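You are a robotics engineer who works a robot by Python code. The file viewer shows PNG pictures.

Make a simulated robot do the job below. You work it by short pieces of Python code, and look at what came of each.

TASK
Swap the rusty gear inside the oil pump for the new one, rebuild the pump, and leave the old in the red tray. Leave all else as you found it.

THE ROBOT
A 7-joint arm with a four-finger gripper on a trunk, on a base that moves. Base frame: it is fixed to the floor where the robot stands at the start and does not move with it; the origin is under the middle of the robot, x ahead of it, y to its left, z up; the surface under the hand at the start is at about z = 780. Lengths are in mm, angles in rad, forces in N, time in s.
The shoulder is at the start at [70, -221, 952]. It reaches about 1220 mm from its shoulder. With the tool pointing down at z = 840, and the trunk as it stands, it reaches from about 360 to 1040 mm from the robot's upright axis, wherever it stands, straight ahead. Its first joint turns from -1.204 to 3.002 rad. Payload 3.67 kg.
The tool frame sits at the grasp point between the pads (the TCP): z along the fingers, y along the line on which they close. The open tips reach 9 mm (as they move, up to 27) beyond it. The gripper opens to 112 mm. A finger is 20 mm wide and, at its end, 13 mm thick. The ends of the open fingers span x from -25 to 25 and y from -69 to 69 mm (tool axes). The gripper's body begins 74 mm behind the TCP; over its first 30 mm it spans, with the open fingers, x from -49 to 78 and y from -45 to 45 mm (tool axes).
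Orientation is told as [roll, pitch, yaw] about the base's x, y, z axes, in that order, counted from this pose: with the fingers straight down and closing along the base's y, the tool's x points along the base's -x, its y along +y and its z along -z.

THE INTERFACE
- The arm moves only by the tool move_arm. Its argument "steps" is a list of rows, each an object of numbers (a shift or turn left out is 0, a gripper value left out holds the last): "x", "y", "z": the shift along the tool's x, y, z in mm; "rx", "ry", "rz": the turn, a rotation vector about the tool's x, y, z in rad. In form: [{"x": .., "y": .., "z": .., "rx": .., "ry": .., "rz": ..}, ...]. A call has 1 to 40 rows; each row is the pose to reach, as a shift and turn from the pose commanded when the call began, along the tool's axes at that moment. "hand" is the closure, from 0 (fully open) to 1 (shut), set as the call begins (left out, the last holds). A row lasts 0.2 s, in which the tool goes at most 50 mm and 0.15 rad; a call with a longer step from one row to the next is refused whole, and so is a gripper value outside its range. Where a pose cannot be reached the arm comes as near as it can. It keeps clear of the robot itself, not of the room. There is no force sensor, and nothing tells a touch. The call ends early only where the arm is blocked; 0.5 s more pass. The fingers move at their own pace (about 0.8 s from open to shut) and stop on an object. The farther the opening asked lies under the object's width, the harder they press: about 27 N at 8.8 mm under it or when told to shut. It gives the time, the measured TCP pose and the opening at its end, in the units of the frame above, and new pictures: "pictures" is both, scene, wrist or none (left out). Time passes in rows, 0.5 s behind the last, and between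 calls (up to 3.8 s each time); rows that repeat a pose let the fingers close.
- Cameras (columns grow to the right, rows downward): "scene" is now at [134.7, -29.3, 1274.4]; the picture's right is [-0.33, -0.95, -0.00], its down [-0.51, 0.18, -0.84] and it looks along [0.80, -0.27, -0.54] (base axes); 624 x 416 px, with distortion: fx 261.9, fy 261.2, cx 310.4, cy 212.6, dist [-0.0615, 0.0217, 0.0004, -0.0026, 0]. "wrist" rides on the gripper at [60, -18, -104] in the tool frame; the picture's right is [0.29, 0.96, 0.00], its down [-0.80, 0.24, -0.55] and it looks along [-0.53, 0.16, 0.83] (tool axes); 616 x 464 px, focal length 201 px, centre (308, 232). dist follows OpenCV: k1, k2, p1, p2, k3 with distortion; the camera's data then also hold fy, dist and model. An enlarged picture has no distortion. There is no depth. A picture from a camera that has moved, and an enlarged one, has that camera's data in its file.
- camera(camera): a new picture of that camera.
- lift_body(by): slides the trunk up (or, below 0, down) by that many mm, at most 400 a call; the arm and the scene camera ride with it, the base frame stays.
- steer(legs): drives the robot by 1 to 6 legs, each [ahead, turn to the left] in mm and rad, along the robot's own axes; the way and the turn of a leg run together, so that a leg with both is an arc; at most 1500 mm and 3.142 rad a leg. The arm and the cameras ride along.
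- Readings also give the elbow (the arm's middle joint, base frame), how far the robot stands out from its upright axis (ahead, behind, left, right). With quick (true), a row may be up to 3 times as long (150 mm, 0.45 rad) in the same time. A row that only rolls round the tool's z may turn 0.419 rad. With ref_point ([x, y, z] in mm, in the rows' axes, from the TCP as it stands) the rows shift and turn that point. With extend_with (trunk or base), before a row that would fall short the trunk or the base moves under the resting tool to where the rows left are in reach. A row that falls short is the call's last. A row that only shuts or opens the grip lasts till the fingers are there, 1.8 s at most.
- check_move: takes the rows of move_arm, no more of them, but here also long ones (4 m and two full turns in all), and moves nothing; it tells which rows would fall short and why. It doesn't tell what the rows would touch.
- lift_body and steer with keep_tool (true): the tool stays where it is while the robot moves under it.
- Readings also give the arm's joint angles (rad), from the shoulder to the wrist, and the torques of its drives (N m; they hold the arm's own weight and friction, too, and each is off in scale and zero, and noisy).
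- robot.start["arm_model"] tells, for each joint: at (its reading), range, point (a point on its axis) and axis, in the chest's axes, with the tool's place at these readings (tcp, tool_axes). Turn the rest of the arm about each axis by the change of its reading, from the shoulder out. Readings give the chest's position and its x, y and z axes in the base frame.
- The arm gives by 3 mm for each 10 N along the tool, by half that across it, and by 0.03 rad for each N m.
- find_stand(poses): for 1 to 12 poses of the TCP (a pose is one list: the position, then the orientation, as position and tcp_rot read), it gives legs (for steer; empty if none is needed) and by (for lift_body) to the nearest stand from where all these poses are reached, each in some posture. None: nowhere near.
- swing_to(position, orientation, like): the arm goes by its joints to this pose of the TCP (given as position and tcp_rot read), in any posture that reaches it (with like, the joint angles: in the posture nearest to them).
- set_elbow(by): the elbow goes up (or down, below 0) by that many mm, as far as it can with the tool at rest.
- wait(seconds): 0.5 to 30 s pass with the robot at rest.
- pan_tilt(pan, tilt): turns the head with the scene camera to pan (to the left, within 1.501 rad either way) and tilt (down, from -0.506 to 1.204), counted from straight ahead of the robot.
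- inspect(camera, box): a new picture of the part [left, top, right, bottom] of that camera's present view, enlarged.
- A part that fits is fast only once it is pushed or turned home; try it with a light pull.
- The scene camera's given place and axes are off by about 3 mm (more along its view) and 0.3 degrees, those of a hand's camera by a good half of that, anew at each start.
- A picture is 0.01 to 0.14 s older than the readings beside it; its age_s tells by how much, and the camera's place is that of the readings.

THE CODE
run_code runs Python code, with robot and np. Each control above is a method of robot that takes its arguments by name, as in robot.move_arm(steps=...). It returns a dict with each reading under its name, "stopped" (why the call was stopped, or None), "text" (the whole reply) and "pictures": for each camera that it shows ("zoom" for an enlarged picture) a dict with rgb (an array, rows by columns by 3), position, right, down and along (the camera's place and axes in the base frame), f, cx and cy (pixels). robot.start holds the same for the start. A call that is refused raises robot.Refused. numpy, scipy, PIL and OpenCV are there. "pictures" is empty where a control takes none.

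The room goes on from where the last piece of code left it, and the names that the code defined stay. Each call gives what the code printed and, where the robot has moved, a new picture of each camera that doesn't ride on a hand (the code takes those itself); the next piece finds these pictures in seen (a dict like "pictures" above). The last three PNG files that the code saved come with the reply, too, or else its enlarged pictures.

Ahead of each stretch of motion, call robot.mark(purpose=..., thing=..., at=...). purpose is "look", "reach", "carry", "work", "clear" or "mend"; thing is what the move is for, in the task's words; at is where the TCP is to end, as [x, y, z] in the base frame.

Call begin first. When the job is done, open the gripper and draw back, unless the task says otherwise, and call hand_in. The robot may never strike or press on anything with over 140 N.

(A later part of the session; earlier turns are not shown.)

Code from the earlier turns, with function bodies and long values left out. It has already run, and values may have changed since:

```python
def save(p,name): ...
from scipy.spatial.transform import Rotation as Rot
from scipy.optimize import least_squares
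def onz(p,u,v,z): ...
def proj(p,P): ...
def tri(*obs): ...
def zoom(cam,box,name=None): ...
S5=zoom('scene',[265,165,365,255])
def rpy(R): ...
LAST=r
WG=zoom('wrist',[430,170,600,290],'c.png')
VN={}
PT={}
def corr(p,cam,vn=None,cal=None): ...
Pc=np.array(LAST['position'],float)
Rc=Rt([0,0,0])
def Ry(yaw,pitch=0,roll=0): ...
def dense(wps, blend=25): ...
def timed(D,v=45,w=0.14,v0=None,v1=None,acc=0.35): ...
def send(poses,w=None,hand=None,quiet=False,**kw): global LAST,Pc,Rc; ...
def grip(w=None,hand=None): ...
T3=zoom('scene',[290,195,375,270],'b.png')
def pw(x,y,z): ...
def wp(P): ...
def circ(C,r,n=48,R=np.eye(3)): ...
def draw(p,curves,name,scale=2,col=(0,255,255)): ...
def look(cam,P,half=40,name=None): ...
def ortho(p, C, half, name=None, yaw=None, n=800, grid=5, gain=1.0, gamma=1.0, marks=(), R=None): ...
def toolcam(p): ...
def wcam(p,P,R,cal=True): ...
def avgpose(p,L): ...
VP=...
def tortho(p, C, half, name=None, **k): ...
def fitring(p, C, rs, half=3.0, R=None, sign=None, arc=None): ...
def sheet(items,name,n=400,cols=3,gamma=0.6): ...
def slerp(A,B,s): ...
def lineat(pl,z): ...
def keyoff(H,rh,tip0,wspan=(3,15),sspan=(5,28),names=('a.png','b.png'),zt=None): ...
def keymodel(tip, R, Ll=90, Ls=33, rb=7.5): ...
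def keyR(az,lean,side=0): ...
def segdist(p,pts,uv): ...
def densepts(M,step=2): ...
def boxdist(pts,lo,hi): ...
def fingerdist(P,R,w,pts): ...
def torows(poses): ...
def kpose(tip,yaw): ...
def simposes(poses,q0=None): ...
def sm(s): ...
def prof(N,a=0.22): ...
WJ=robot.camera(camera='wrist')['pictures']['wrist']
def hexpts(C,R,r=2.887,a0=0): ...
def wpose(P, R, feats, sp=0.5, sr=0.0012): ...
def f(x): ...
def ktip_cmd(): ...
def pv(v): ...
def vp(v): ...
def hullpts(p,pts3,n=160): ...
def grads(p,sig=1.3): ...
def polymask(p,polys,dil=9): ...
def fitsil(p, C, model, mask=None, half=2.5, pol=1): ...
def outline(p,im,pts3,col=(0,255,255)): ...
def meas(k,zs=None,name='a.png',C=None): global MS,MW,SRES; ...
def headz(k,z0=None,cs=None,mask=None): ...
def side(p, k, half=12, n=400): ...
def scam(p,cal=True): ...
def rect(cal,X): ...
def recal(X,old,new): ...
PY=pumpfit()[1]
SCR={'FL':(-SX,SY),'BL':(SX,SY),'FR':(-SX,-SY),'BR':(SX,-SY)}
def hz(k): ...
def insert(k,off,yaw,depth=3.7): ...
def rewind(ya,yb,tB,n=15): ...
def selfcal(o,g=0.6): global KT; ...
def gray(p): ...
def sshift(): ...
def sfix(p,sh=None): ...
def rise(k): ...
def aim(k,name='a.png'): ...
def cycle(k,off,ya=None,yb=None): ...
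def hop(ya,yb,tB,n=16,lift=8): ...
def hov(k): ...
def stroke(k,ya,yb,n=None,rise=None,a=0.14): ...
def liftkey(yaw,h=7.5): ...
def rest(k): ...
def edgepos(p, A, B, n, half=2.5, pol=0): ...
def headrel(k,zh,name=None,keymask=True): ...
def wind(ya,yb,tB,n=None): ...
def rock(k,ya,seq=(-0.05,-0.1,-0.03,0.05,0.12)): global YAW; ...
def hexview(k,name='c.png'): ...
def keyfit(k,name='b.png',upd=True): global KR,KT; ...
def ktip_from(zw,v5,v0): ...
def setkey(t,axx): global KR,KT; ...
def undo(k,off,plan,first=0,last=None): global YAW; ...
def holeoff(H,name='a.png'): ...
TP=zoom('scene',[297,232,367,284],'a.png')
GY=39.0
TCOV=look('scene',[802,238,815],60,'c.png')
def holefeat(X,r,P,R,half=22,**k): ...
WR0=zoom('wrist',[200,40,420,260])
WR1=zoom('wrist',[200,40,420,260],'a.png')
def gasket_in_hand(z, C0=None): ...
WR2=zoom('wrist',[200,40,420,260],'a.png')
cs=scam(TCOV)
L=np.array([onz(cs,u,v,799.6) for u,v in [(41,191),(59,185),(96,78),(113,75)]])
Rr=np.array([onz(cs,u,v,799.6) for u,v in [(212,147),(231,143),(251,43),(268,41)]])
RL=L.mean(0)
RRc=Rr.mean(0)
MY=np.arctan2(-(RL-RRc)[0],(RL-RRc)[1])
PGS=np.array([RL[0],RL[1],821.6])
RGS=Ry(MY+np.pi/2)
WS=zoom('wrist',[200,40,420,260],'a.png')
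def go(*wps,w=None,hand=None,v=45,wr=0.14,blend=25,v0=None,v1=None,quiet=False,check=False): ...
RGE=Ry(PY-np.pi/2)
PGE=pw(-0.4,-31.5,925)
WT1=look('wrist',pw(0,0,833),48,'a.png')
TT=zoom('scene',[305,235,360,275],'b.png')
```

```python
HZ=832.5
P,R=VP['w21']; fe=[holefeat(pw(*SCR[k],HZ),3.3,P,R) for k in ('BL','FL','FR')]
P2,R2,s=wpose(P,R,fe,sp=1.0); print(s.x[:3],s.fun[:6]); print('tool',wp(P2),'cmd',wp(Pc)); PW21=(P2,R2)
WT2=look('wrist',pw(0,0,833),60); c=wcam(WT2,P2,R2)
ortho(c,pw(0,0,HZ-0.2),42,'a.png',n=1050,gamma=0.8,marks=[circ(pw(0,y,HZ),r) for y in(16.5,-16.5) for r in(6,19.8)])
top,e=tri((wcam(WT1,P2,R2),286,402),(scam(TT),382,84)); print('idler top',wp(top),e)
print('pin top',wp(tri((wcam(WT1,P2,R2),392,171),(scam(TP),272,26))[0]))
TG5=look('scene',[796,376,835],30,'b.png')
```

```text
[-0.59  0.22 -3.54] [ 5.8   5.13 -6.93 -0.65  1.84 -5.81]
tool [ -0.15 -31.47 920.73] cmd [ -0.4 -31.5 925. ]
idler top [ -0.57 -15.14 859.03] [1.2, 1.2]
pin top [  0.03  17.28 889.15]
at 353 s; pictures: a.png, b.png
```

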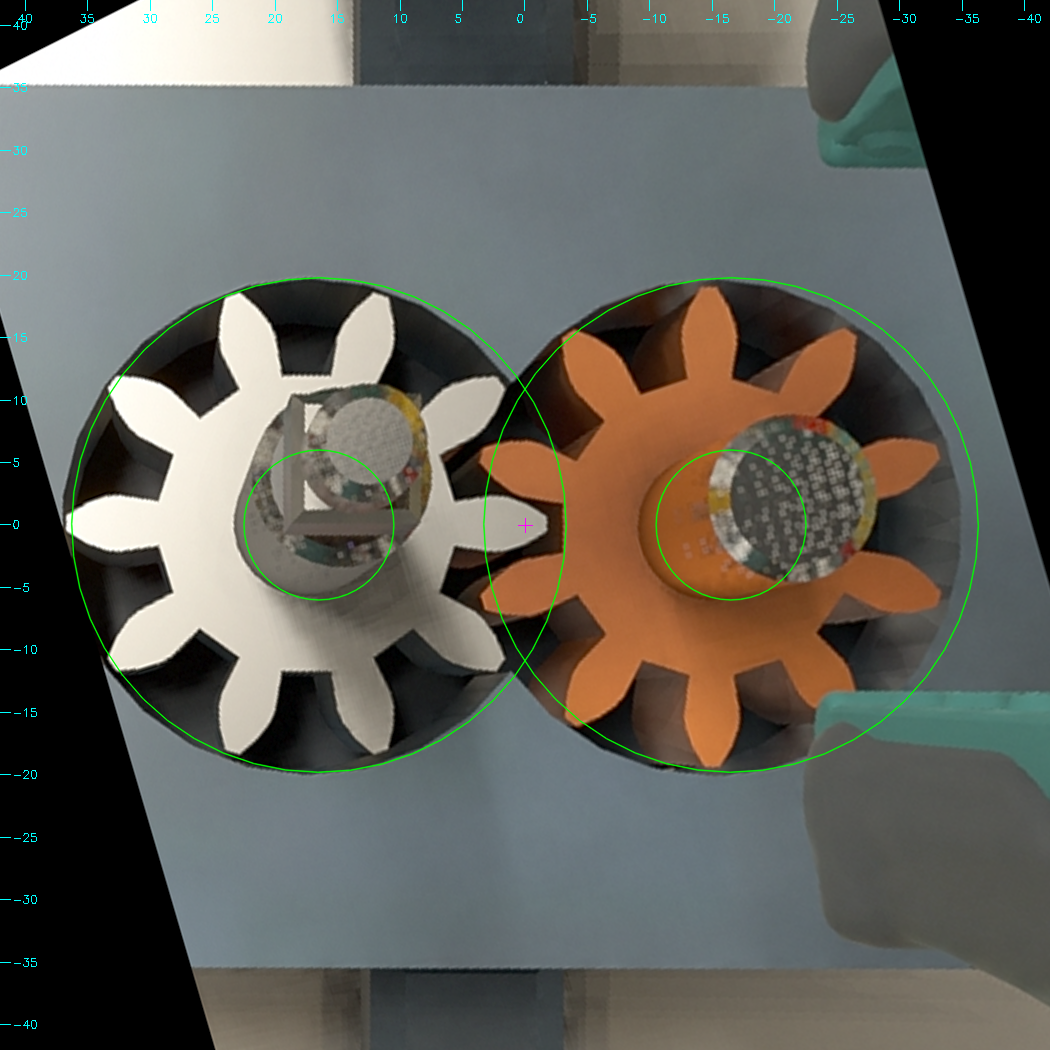

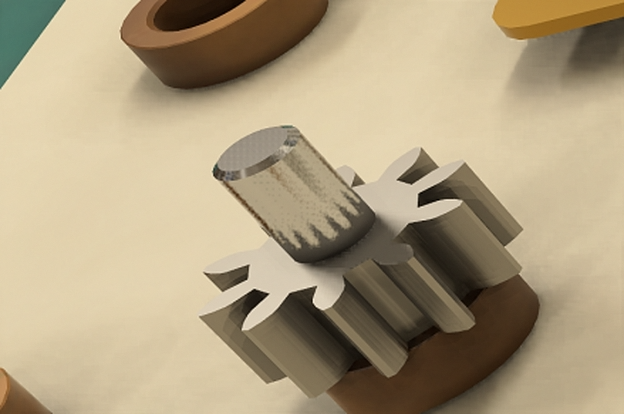

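```python
P,R=VP['w21']; items=[]
for k in ('BL','FL','FR','BR'):
    z=look('wrist',pw(*SCR[k],HZ),22); items.append((wcam(z,P,R),pw(*SCR[k],HZ),8,[circ(pw(*SCR[k],HZ),3.3)]))
sheet(items,'b.png',cols=4,n=300)
fe=[holefeat(pw(*SCR[k],HZ),3.3,P,R) for k in ('BL','FL')]
P2,R2,s=wpose(P,R,fe,sp=0.5); print(s.x[:3],s.fun[:4]); print('tool',wp(P2),'cmd',wp(Pc)); PW21=(P2,R2); c=wcam(WT2,P2,R2)
ortho(c,pw(0,0,HZ-0.2),42,'a.png',n=1050,gamma=0.8,marks=[circ(pw(0,y,HZ),r) for y in(16.5,-16.5) for r in(6,19.8)])
top,e=tri((wcam(WT1,P2,R2),286,402),(scam(TT),382,84)); print('idler top',wp(top),e)
```

```text
[-0.61 -0.02  0.47] [ 0.06  1.4  -0.24 -1.27]
tool [ -0.14 -31.71 924.74] cmd [ -0.4 -31.5 925. ]
idler top [ -0.23 -15.94 858.82] [0.52, 0.52]
at 353 s; pictures: b.png, a.png
```

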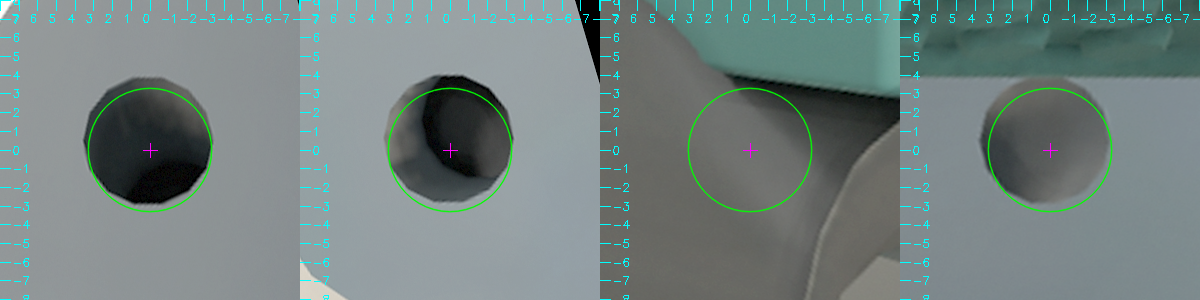

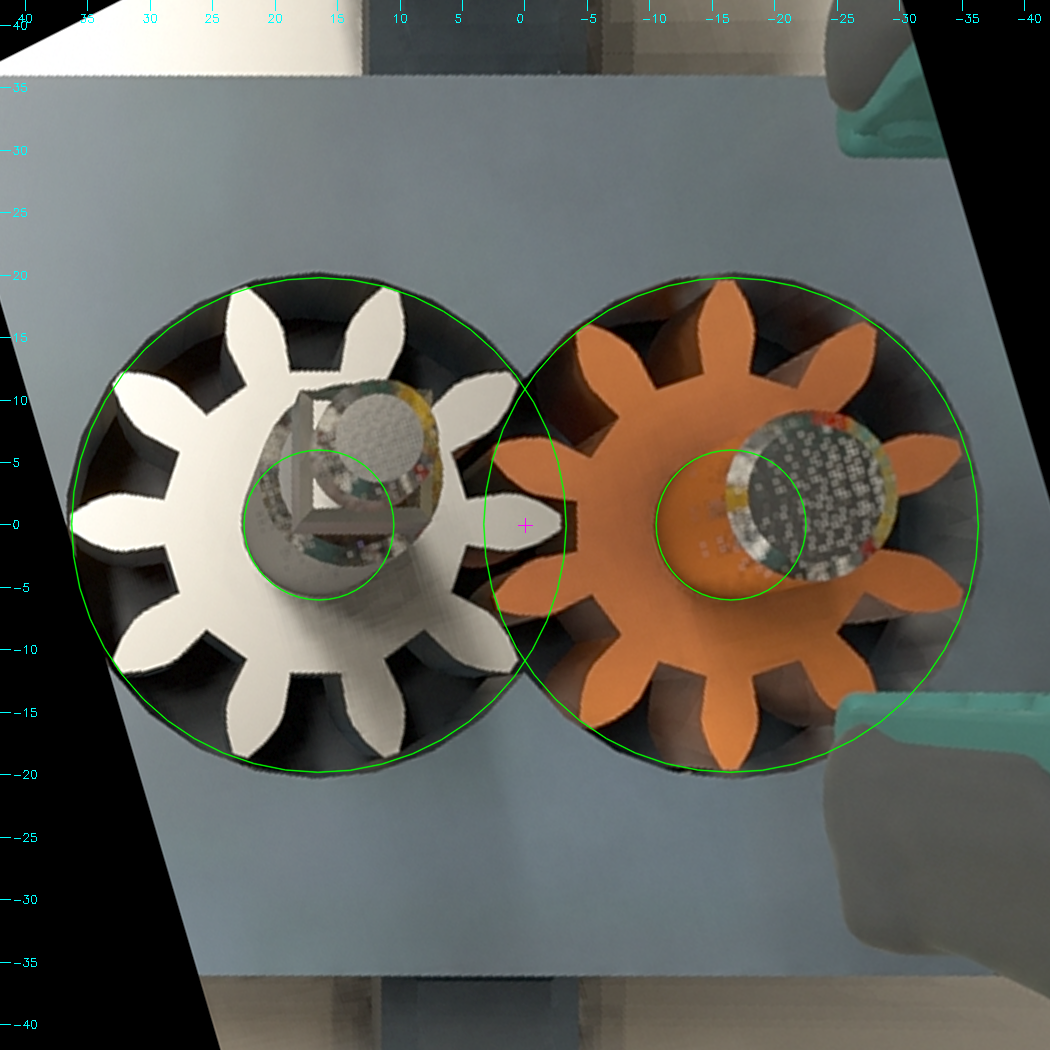

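```python
go(pw(-0.6,-31.3,865.8),v=22)
grip(hand=1); LOG_OLD=LAST; POLD=(Pc.copy(),Rc.copy())
WU=zoom('wrist',[240,90,400,250]); VP['w22']=avgpose(WU,LAST)
robot.mark(purpose='work',thing='rusty gear',at=list(Pc+[0,0,42]))
go(Pc+[0,0,42],v=6,v0=2,v1=6)
WU2=zoom('wrist',[240,90,400,250],'a.png'); TU=zoom('scene',[300,215,370,270],'b.png'); VP['w23']=avgpose(WU2,LAST); TU2=zoom('scene',[305,185,385,235],'c.png')
```

```text
t 354.2 P [ 797.2 -282.7  865.5] rot [-0.003, 0.002, -1.698] w 28.3 | err [ 1.33  0.1  -0.3 ] [ 2.36  2.72 -0.49] | stop None
   q [2.834, 0.11, -0.063, 2.14, -0.133, -0.696, 1.707] tau [29.74, -5.86, 1.6, -12.1, -0.05, 0.14, 0.02]
t 355.0 P [ 797.6 -282.9  865.3] rot [-0.003, 0.002, -1.698] w 12.1 | err [ 1.73 -0.1  -0.5 ] [ 2.36  2.72 -0.49] | stop None
   q [2.834, 0.11, -0.063, 2.138, -0.133, -0.695, 1.707] tau [29.37, -6.3, 1.93, -12.33, 0.03, -0.05, 0.02]
t 357.1 P [ 796.5 -282.   905.4] rot [-0.003, 0.0, -1.698] w 12.1 | err [ 0.63  0.8  -2.4 ] [ 0.38  2.98 -0.49] | stop None
   q [2.892, 0.108, -0.058, 2.108, -0.127, -0.785, 1.707] tau [27.93, -5.78, 2.08, -13.48, 0.04, -0.07, 0.05]
at 357 s; pictures: scene, a.png, b.png, c.png
```

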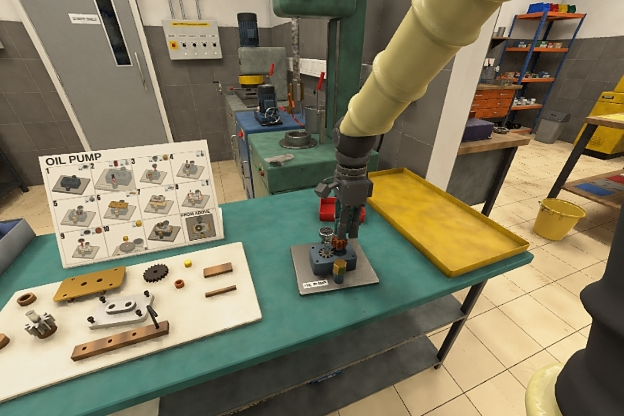

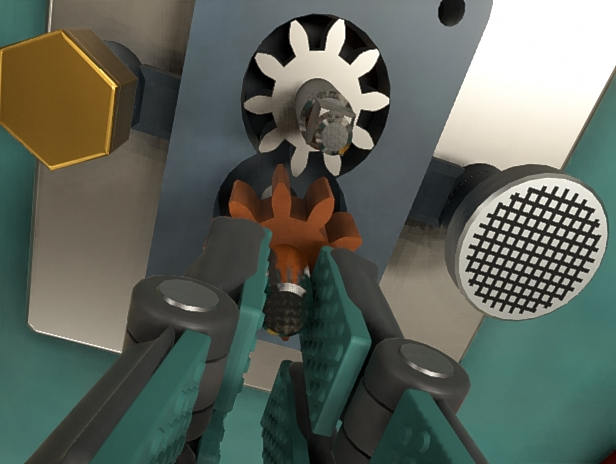

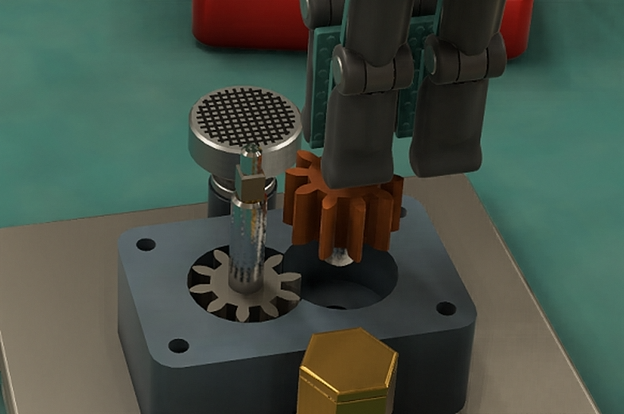

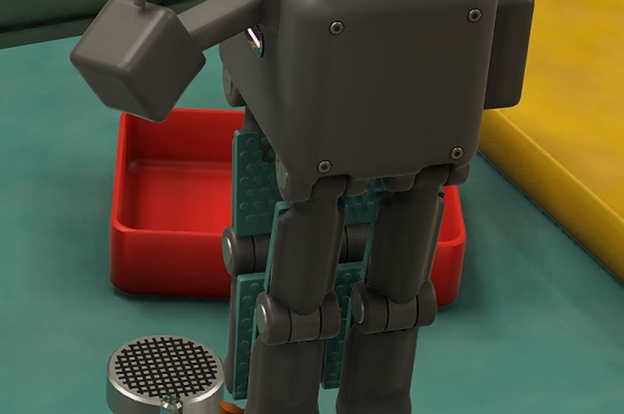

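```python
P,R=VP['w23']; ax=P+R@np.array([15,0,0]); cs=scam(TU)
draw(cs,[circ(P+R@np.array([15,0,z]),r) for z,r in [(33.1,19.7),(53.1,19.7),(64,6),(65,5)]]+[circ(pw(0,-16.4,HZ-20.5),r) for r in (20.2,6.3)],'a.png')
cj=wcam(WJ,*VP['w14']); s5=corr(S5,'s',VN['s0']); c3=scam(T3)
print('rim FL',tri((s5,251,97),(scam(TU2),111,222),(cj,503,150)))
print('rim BL',tri((s5,263,49),(scam(TU2),121,111),(cj,616,153)))
print('rim FR',tri((s5,425,103),(c3,489,104),(cj,455,240)))
print('rim BR',tri((s5,424,54),(c3,476,20),(cj,545,250)))
print('foot FL',onz(scam(TU2),112,290,783.5), 'plate corner',wp(onz(scam(T3),80,287,792)))
save(WJ,'b.png')
```

```text
rim FL (array([ 967.89, -276.  ,  841.65]), [6.2, 5.65, 9.12])
rim BL (array([1114.92, -336.85,  809.39]), [2.96, 0.69, 3.6])
rim FR (array([ 947.07, -421.27,  814.97]), [9.59, 9.69, 19.18])
rim BR (array([1091.98, -495.93,  791.44]), [2.67, 3.4, 1.95])
foot FL [1011.46 -295.15  783.5 ] plate corner [ 87.83  99.02 792.  ]
at 357 s; pictures: a.png, b.png
```

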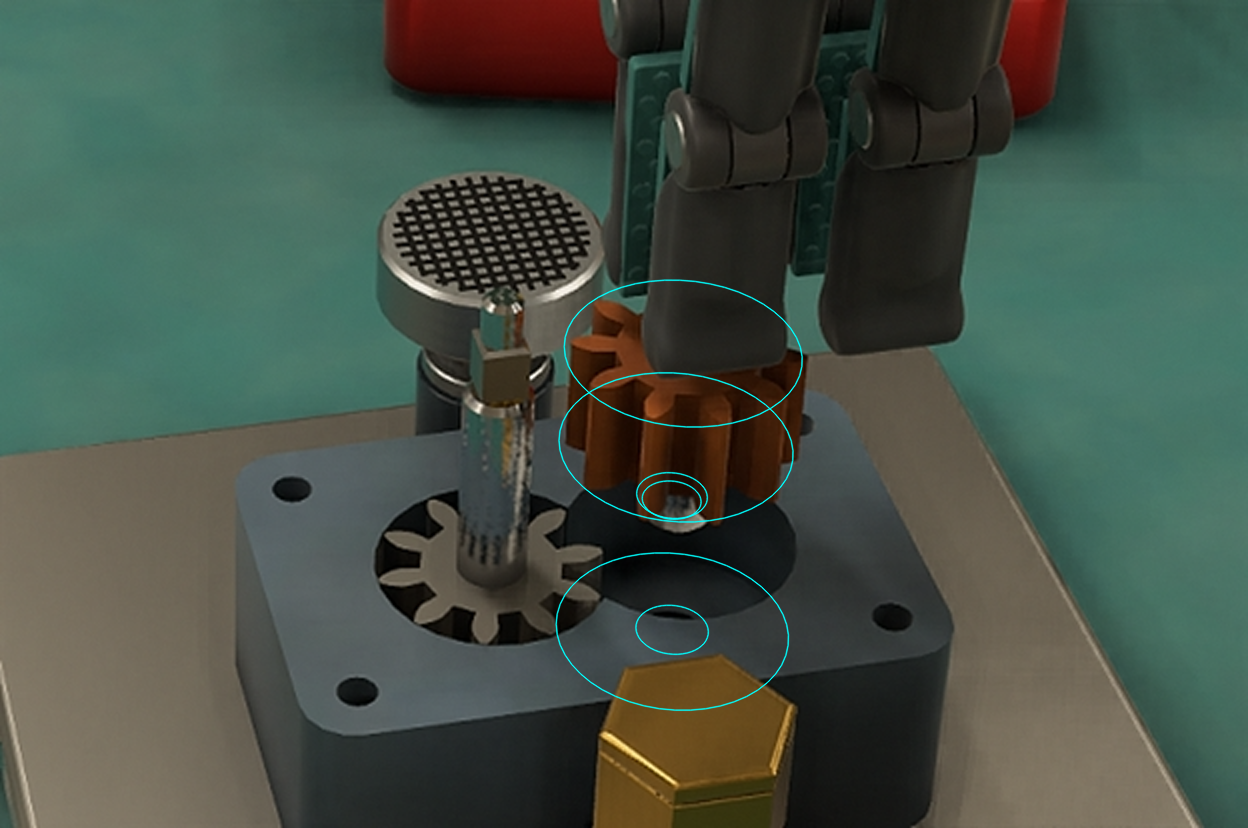

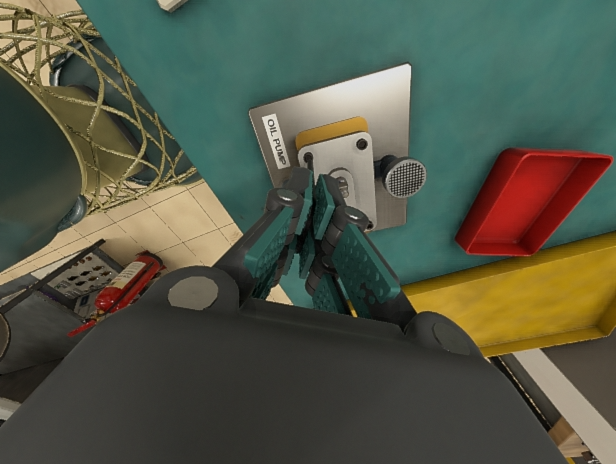

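```python
A=[tri((s5,253,97),(scam(TU2),114,224),(cj,529,151)),tri((s5,264,50),(scam(TU2),123,112),(cj,615,155)),tri((s5,423,103),(c3,487,104),(cj,467,254)),tri((s5,422,55),(c3,474,21),(cj,533,257))]
for x in A: print(x)
print('foot',tri((scam(TU2),114,290),(cj,505,151)),tri((c3,480,150),(cj,456,239)))
TRAY=np.mean([x[0] for x in A],0); print(TRAY)
```

```text
(array([1014.22, -295.57,  814.69]), [2.83, 1.02, 3.84])
(array([1114.58, -338.18,  808.94]), [2.26, 0.27, 2.52])
(array([ 954.52, -429.39,  817.28]), [0.73, 1.02, 1.71])
(array([1051.35, -472.92,  814.49]), [0.93, 0.87, 0.07])
foot (array([1011.86, -296.95,  783.35]), [0.79, 0.79]) (array([ 961.36, -432.3 ,  778.1 ]), [2.16, 2.16])
[1033.67 -384.02  813.85]
at 357 s; pictures: none, as the robot has not moved
```

```python
PTR=np.array([1030,-383,0])-Rc@np.array([15,0,0])+[0,0,858]
robot.mark(purpose='carry',thing='rusty gear',at=list(PTR-[0,0,4]))
go(Pc+[0,0,34],PTR+[0,0,65],PTR,blend=[16,35],v0=12,v1=4)
WV=robot.camera(camera='wrist')['pictures']['wrist']; save(WV,'a.png'); TV=zoom('scene',[312,185,376,228],'b.png'); VP['w24']=avgpose(WV,LAST)
```

```text
t 359.8 P [1029.9 -397.1  858.8] rot [0.0, -0.001, -1.698] w 12.1 | err [1.8  0.78 0.8 ] [-0.99  0.13 -0.49] | stop None
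   q [2.463, 0.234, -0.072, 1.48, -0.164, -0.967, 1.587] tau [46.92, -9.39, 2.43, -15.47, 0.09, -0.03, -0.1]
at 360 s; pictures: scene, a.png, b.png
```

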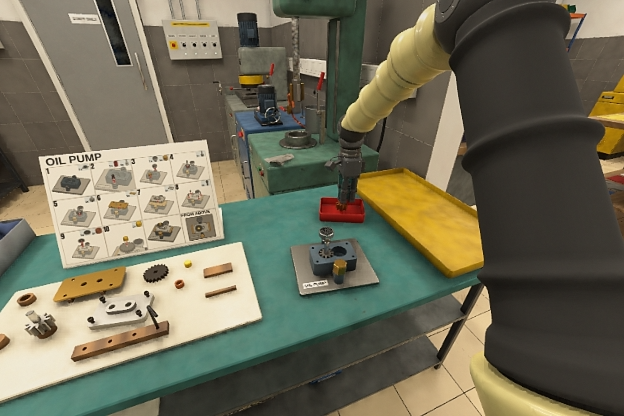

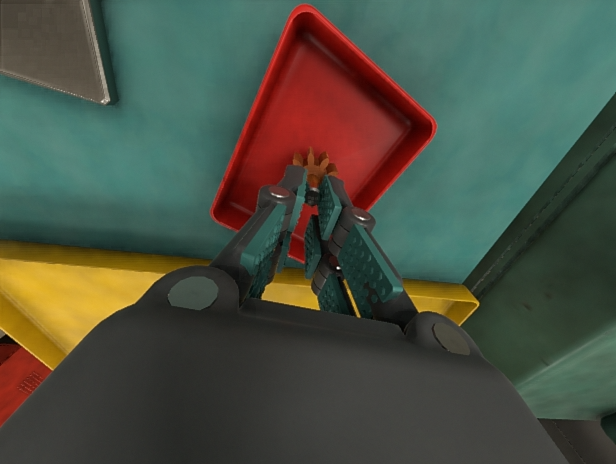

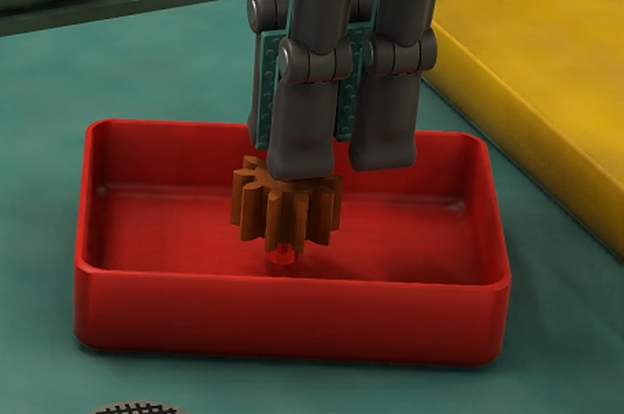

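```python
go(Pc+[0,0,-5],v=2.5)
TV2=zoom('scene',[312,185,376,228],'b.png')
cs=scam(TG5); cw=corr(wcam(WG,*VP['w1'],cal=False),'w',VN['w1']); G=PT['gtop']; print(G)
sheet([(cs,[G[0],G[1],G[2]-25.5],26,[circ([G[0],G[1],G[2]-25.5],r) for r in(6,19.7)],dict(yaw=0)),(cw,[G[0],G[1],G[2]-25.5],26,[circ([G[0],G[1],G[2]-25.5],r) for r in(6,19.7)],dict(yaw=0))],'a.png',n=600,cols=2,gamma=0.9)
```

```text
t 361.0 P [1029.1 -396.8  853. ] rot [0.0, 0.001, -1.698] w 12.1 | err [1.   1.08 0.  ] [ 0.99 -0.13 -0.49] | stop None
   q [2.457, 0.236, -0.073, 1.482, -0.164, -0.958, 1.587] tau [46.52, -9.82, 2.76, -15.02, -0.05, 0.29, 0.01]
[795.84 375.82 853.72]
at 361 s; pictures: scene, b.png, a.png
```

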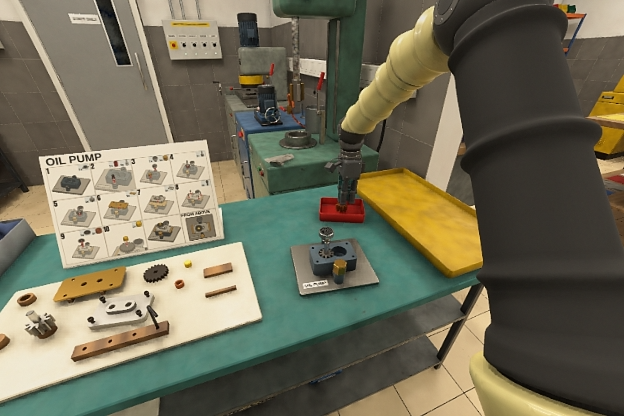

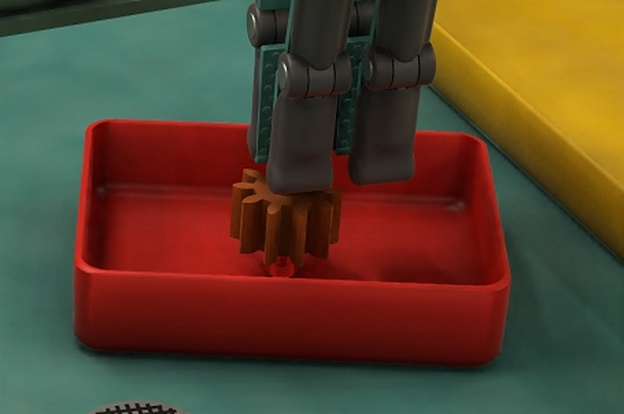

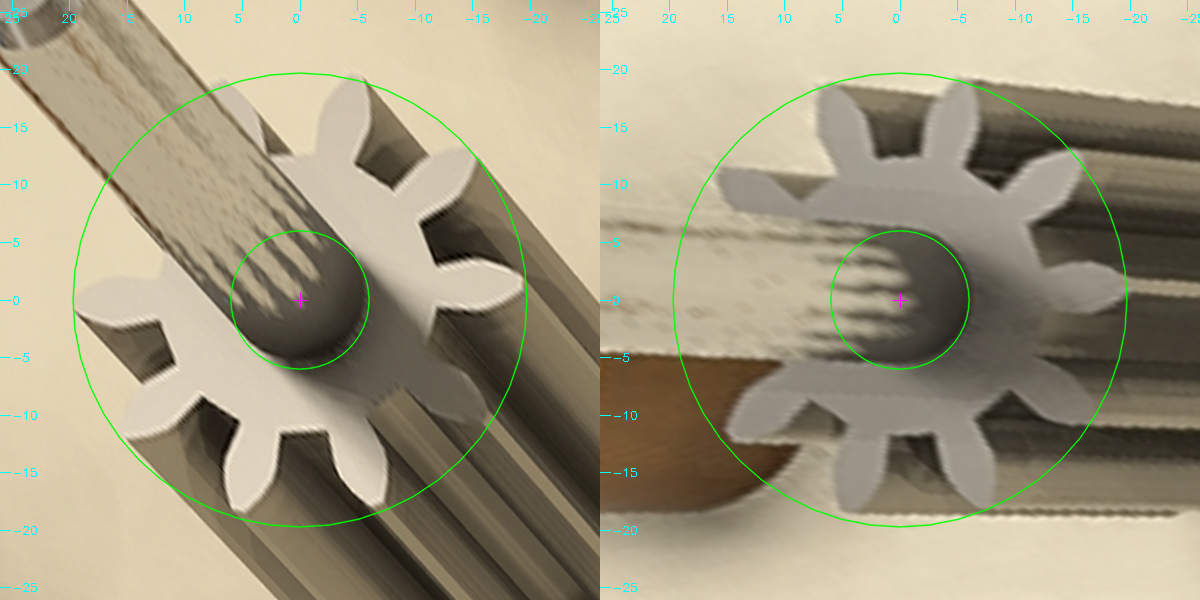

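```python
go(Pc+[0,0,-1.8],v=2)
robot.mark(purpose='clear',thing='rusty gear',at=list(Pc+[0,0,40]))
grip(w=30)
go(Pc+[0,0,28],v=25,v1=25,quiet=True)
YN=np.radians(-69.2); RNG=Ry(YN); GN=np.array([796.3,376.0,828.2]); PNG=GN-RNG@np.array([15,0,33.1])
robot.mark(purpose='reach',thing='new gear',at=list(PNG))
go(Pc+[-10,15,70],(np.array([850,150,940.]),slerp(Rc,RNG,0.7)),(PNG+[0,0,72],RNG),PNG+[0,0,32],v0=25,blend=[30,50,25],v1=5)
WW=look('wrist',GN,50,'a.png'); VP['w25']=avgpose(WW,LAST); TW=look('scene',GN+[0,0,10],40,'b.png')
ortho(wcam(WW,*VP['w25']),GN,26,'c.png',yaw=YN+np.pi/2,n=780,gamma=0.9,marks=[circ(GN,r) for r in(6,19.7)]); print(VP['w25'][0]-Pc)
```

```text
t 361.7 P [1028.9 -397.   852.9] rot [0.001, 0.005, -1.697] w 12.1 | err [0.8  0.88 1.7 ] [ 4.83 -1.62  0.51] | stop None
   q [2.457, 0.237, -0.072, 1.482, -0.162, -0.958, 1.585] tau [42.13, -9.55, 2.49, -12.88, -0.05, 0.09, -0.08]
t 362.4 P [1026.9 -397.   848.5] rot [0.001, 0.005, -1.697] w 30.4 | err [-1.2   0.88 -2.7 ] [ 4.83 -1.62  0.51] | stop None
   q [2.456, 0.237, -0.073, 1.487, -0.162, -0.953, 1.585] tau [46.08, -10.6, 2.52, -14.9, -0.05, 0.12, 0.05]
t 368.1 P [801.5 361.8 892.6] rot [0.003, -0.005, -1.207] w 30.4 | err [-0.13 -0.18 -0.7 ] [-3.61 -4.58  0.78] | stop None
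   q [2.393, -0.286, 0.993, 1.428, -0.539, -1.117, 2.407] tau [38.21, 20.66, 9.59, -13.26, 0.01, 0.14, 0.15]
[-0.13 -0.19 -0.34]
at 368 s; pictures: scene, a.png, b.png, c.png
```

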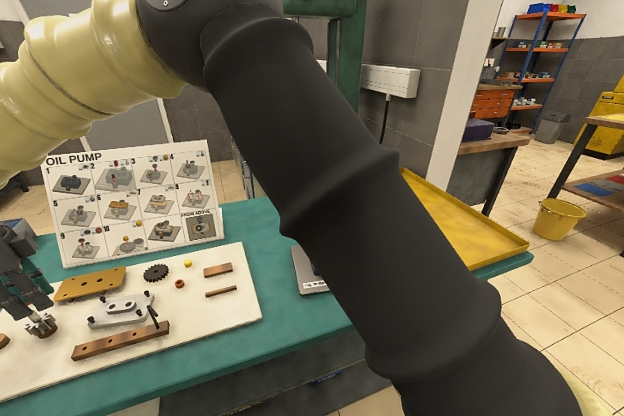

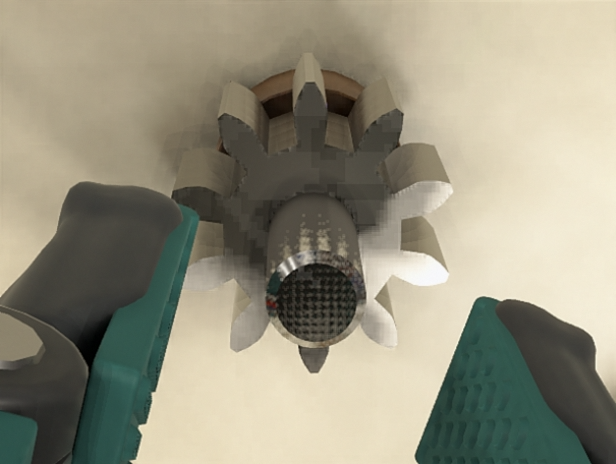

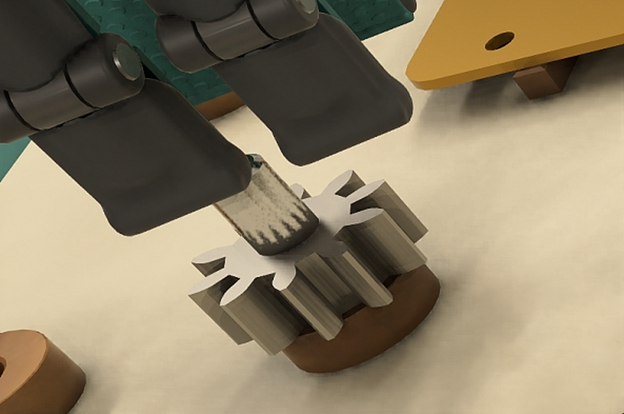

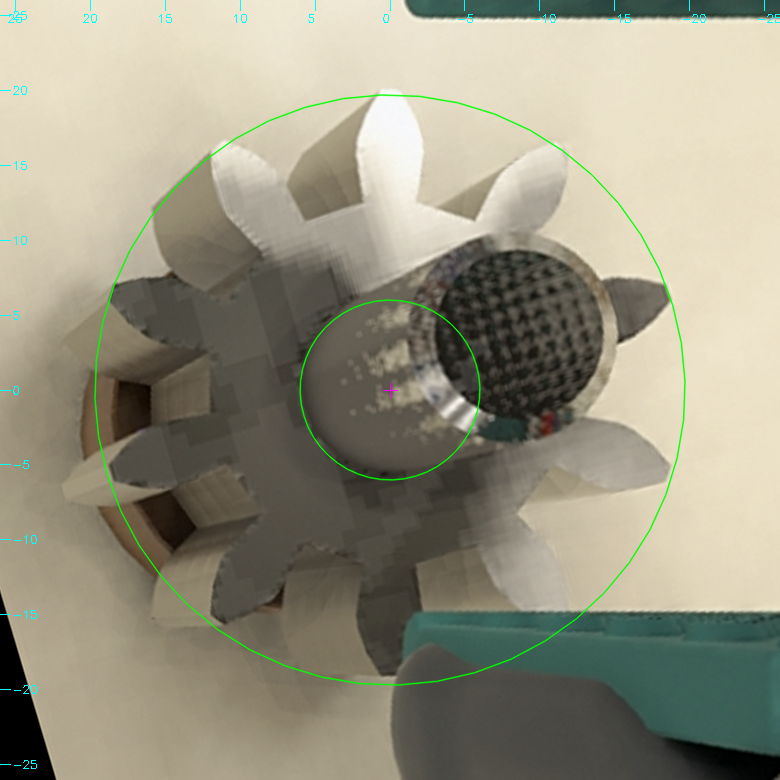

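```python
go(PNG+RNG@np.array([0,0.5,0])+[0,0,0.5],v=15)
grip(hand=1); WX0=zoom('wrist',[240,90,400,250]); VP['w26']=avgpose(WX0,LAST)
robot.mark(purpose='carry',thing='new gear',at=list(pw(0,-31.4,865)))
go(Pc+[0,0,30],v=12,v0=3,v1=10)
WX=zoom('wrist',[270,125,360,215],'a.png'); TX=look('scene',GN+[0,0,25],40,'b.png')
tortho(WX,[15,0,33.1],24,'c.png',n=720,gamma=0.7,marks=[circ([15,0,33.1],r) for r in(6,19.7)]);
```

```text
t 369.5 P [802.1 362.1 860.6] rot [0.003, -0.003, -1.209] w 30.4 | err [ 0.01 -0.06 -1.2 ] [-1.74 -3.87 -1.23] | stop None
   q [2.328, -0.278, 1.012, 1.445, -0.625, -1.096, 2.459] tau [38.43, 17.03, 10.32, -13.25, -0.01, 0.04, -0.04]
t 370.0 P [800.8 361.8 860. ] rot [0.001, -0.003, -1.209] w 12.1 | err [-1.29 -0.36 -1.8 ] [-2.45 -2.   -1.23] | stop None
   q [2.328, -0.278, 1.014, 1.445, -0.623, -1.096, 2.461] tau [39.16, 18.76, 10.54, -13.94, -0.07, 0.08, -0.05]
t 371.3 P [802.8 362.7 892. ] rot [0.003, -0.003, -1.209] w 12.1 | err [0.71 0.54 0.2 ] [-1.74 -3.87 -1.23] | stop None
   q [2.347, -0.264, 1.04, 1.422, -0.616, -1.145, 2.452] tau [39.27, 18.9, 10.71, -13.85, -0.14, 0.18, 0.12]
at 371 s; pictures: scene, a.png, b.png, c.png
```

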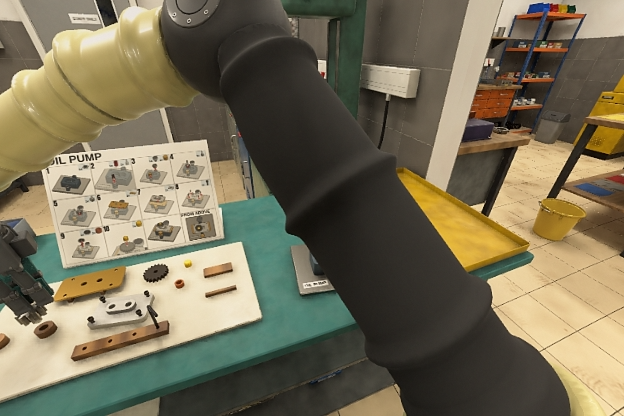

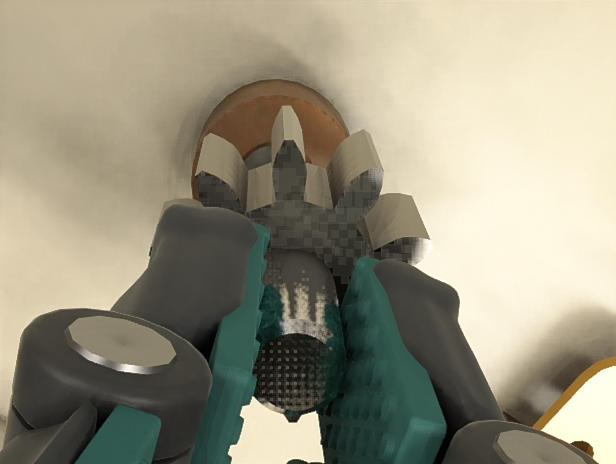

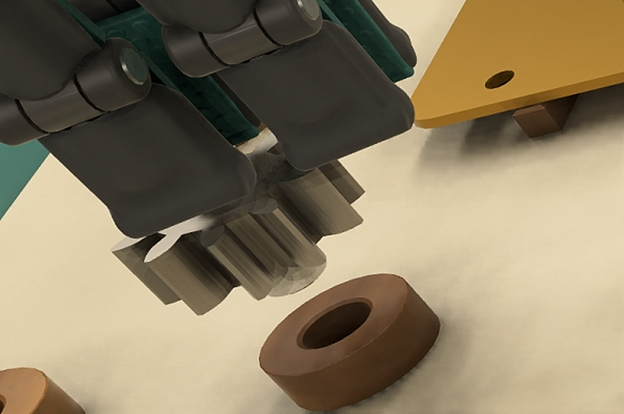

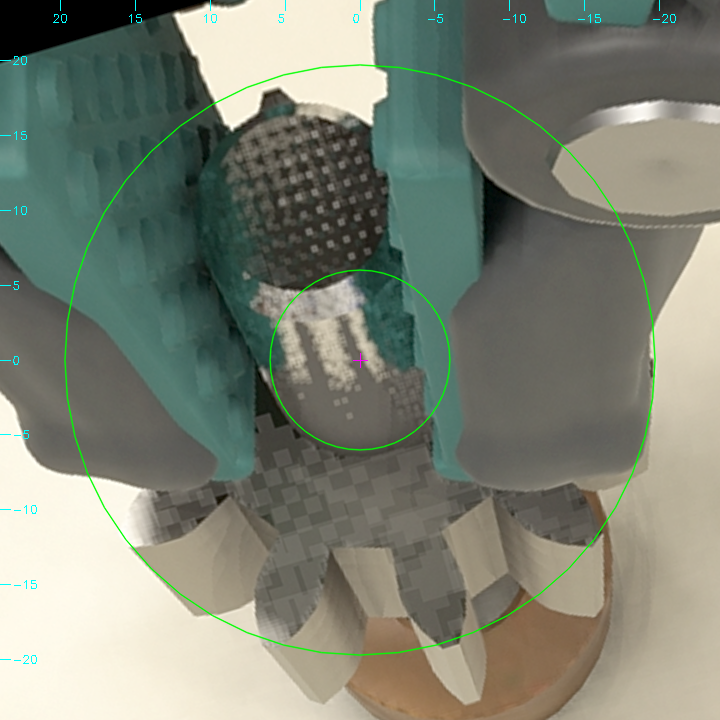

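```python
tc=toolcam(WX); RT_=np.diag([-1.,1,-1])
def tpx(p,C,half,n,px,py): return proj(p,np.array(C)+RT_@np.array([half-py*2*half/(n-1),half-px*2*half/(n-1),0]))[0]
D=[(-18,0,(447,646)),(18,0,(272,643)),(54,0,(131,541)),(-54,0,(593,539)),(162,0,(275,90)),(-18,20,(473,701)),(18,20,(335,700)),(54,20,(197,611)),(-54,20,(600,611))]
def f(x):
    Rg=Rot.from_rotvec(x[3:6]).as_matrix(); res=[]
    for a_,z,px in D:
        X=x[:3]+Rg@np.array([19.6*np.cos(np.radians(a_)),19.6*np.sin(np.radians(a_)),z*x[6]/20]); res+=list((proj(tc,X)[0]-tpx(tc,[15,0,33.1],24,720,*px))/1.5)
    res+=list((proj(tc,x[:3]+Rg@np.array([0,0,-25.7]))[0]-tpx(tc,[15,0,33.1],24,720,305,199))/3)
    return np.r_[res,(x[2]-32.2)/0.6,x[3]/0.005,x[4]/0.015,(x[6]-20)/0.3]
s=least_squares(f,[15,0,33,0,0,0,20],x_scale=[1,1,1,.01,.01,.01,1]); print(s.x[:3],s.x[3:6]*1000,s.x[6],s.fun)
GT=s.x[:3].copy(); GR=Rot.from_rotvec(s.x[3:6]).as_matrix()
def gpose(top,dyaw=0):
    R=Ry(PY-np.pi/2+dyaw)@GR.T; return (np.array(top)-R@GT,R)
tgt=gpose(pw(-0.7,-16.6,HZ+20+7))
go(Pc+[0,0,50],(np.array([812,0,965.]),slerp(Rc,tgt[1],0.6)),(tgt[0]+[0,0,72],tgt[1]),tgt,blend=[25,50,14],v0=12,v1=3,check=True);
```

```text
[15.34 -0.23 33.72] [11.53 10.67  1.87] 20.52242246984699 [-2.31 -0.34 -0.03 -0.83  0.91  0.89 -2.43 -0.66  0.17 -0.39 -1.13 -0.39  5.48  1.3   1.14  1.1  -1.5   0.42  0.56 -0.66  2.53  2.31  0.71  1.74]
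20 rows [ 2.75  0.74  0.43  2.13 -0.96 -1.13  2.46  0.  ] max ik err 2.398364839980426e-05
every row is in reach
at 371 s; pictures: scene
```

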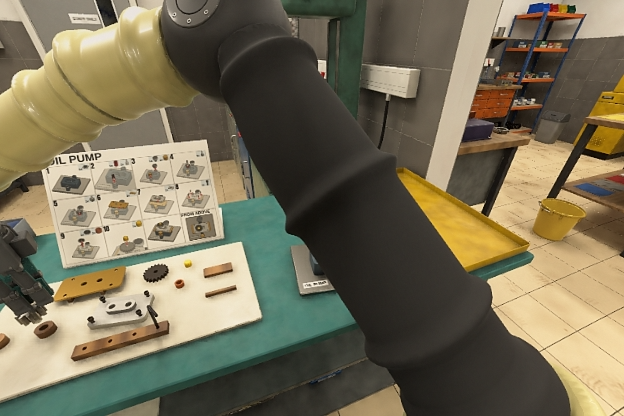

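```python
GT=np.array([15.4,-0.3,33.2]); GR=np.eye(3); tgt=gpose(pw(-0.7,-16.6,HZ+20+7))
go(Pc+[0,0,55],(np.array([812,0,972.]),slerp(Rc,tgt[1],0.6)),(tgt[0]+[0,0,78],tgt[1]),tgt,blend=[25,50,14],v0=12,v1=3)
def gearlook(names=('a.png','b.png')):
    zw=zoom('wrist',[250,70,390,215]); P,R=avgpose(zw,LAST)
    fe=[holefeat(pw(*SCR[k],HZ),3.35,P,R,pol=0,half=22) for k in ('BL','FL')]; P2,R2,s=wpose(P,R,fe,sp=0.5)
    top=P2+R2@GT; print('pnp shift',s.x[:3],s.fun[:4],'gear top',wp(top),'yaw err %.1f mrad'%(1000*(rpy(R2@GR)[2]-PY+np.pi/2)),'tilt',rpy(R2@GR)[:2]*1000,'cmd',wp(Pc+Rc@GT))
    c=wcam(zw,P2,R2); zs=zoom('scene',[312,228,356,262]); cs=sfix(zs); Rg=R2@GR
    cv=[circ(pw(0,y,HZ),20.2) for y in(16.4,-16.4)]+[np.array([top+Rg@np.array([19.6*np.cos(a_),19.6*np.sin(a_),z]) for z in(0,20)]) for a_ in np.radians(18+36*np.arange(10))]
    draw(c,cv,names[0]); draw(cs,cv+[circ(top+Rg[:,2]*34,6)],names[1]); return wp(top),c
g,c=gearlook(); zoom('scene',[312,185,376,228],'c.png');
```

```text
t 375.5 P [ 797.8 -284.5  891.3] rot [0.0, 0.0, -1.696] w 12.1 | err [ 1.82 -0.98 -1.4 ] [0.   0.   1.51] | stop None
   q [2.742, 0.749, 0.433, 2.121, -0.946, -1.127, 2.449] tau [29.6, -18.1, 13.87, -10.26, -0.06, 0.15, 0.07]
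pnp shift [-0.27  0.43  0.96] [ 0.74  0.25 -0.74 -0.2 ] gear top [  0.46 -16.77 859.03] yaw err 2.0 mrad tilt [-0.19  1.01] cmd [ -0.7 -16.6 859.5]
at 376 s; pictures: scene, a.png, b.png, c.png
```

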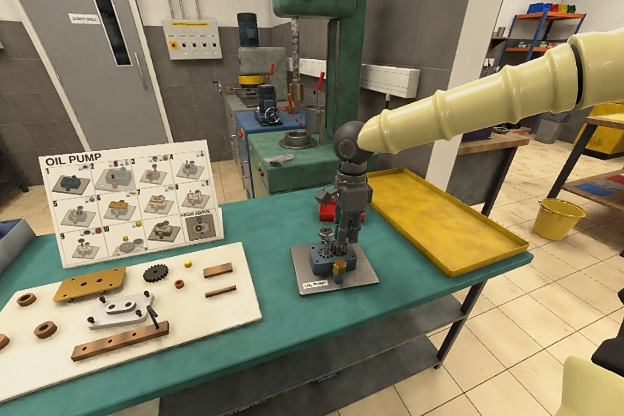

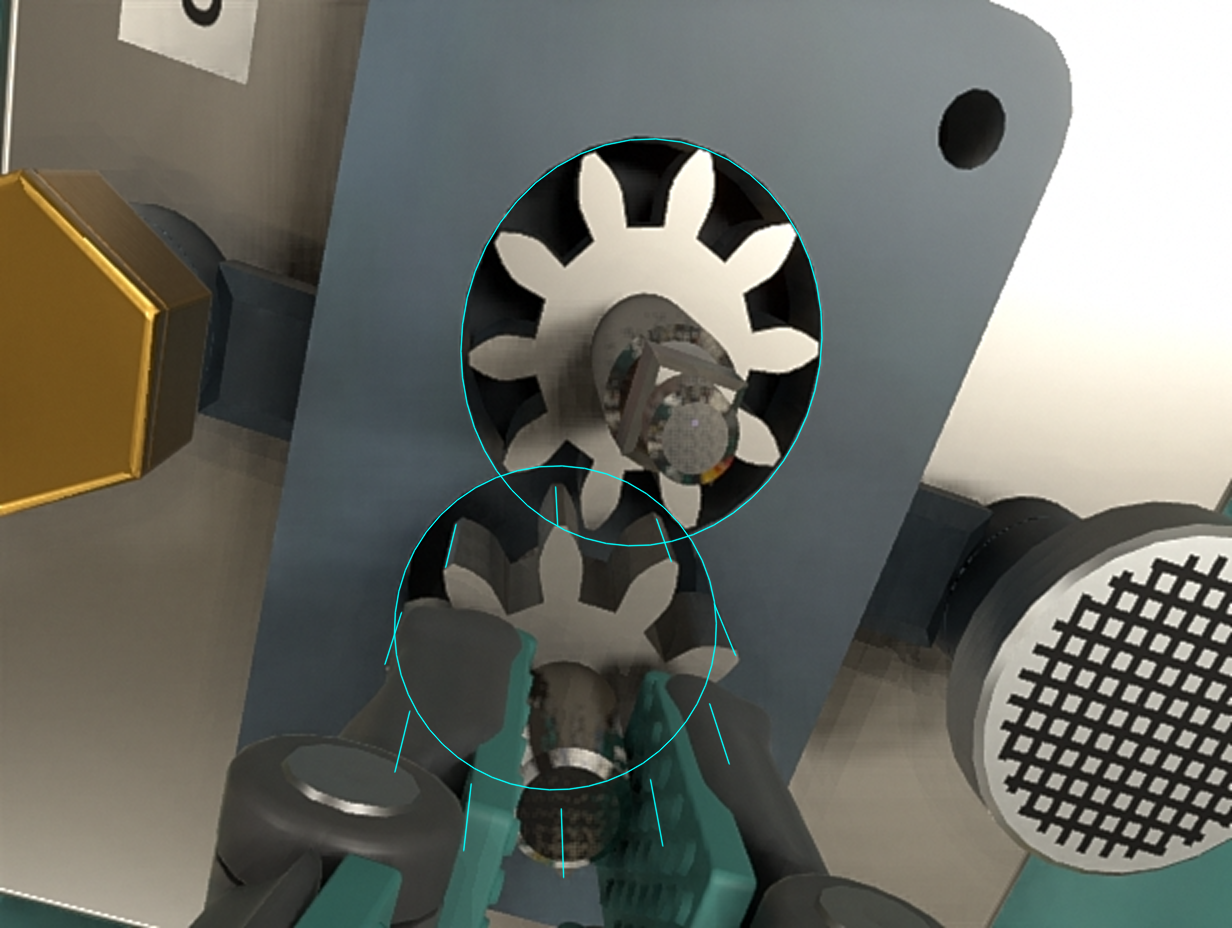

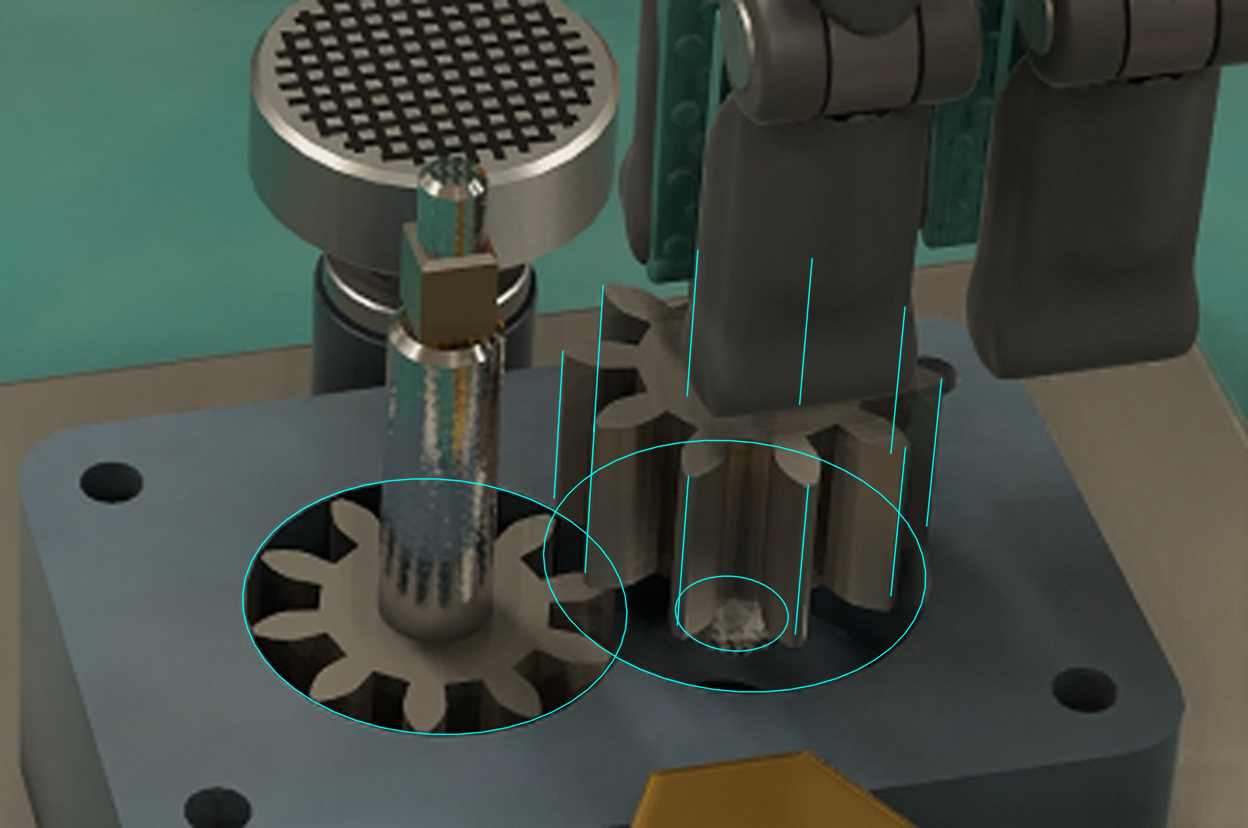

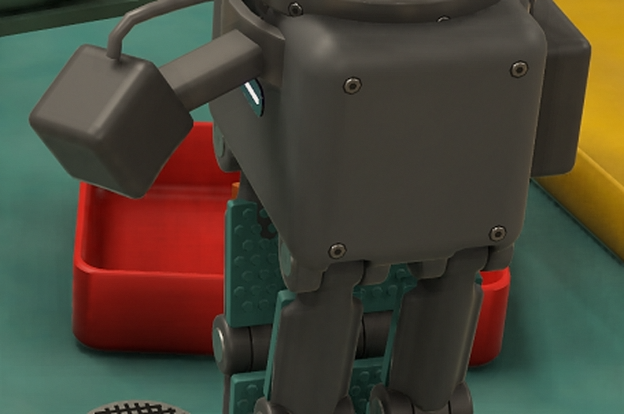

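```python
go(Pc+pv([-0.45,0.35,-3.8]),v=2.5)
g,c=gearlook(); ortho(c,pw(0,0,HZ),26,'c.png',n=900,gamma=0.6,marks=[circ(pw(0,y,HZ),20.2) for y in(16.4,-16.4)]);
```

```text
t 376.6 P [ 795.6 -281.8  887.4] rot [0.0, 0.0, -1.696] w 12.1 | err [ 0.03  1.32 -1.5 ] [0.   0.   1.51] | stop None
   q [2.742, 0.749, 0.428, 2.128, -0.951, -1.119, 2.454] tau [29.51, -18.14, 14.1, -10.17, 0.01, 0.1, -0.13]
pnp shift [-0.   -0.16  0.7 ] [ 0.49  0.37 -0.46 -0.22] gear top [ -0.92 -16.3  855.  ] yaw err 1.8 mrad tilt [-0.3   0.09] cmd [ -1.15 -16.25 855.7 ]
at 377 s; pictures: scene, a.png, b.png, c.png
```

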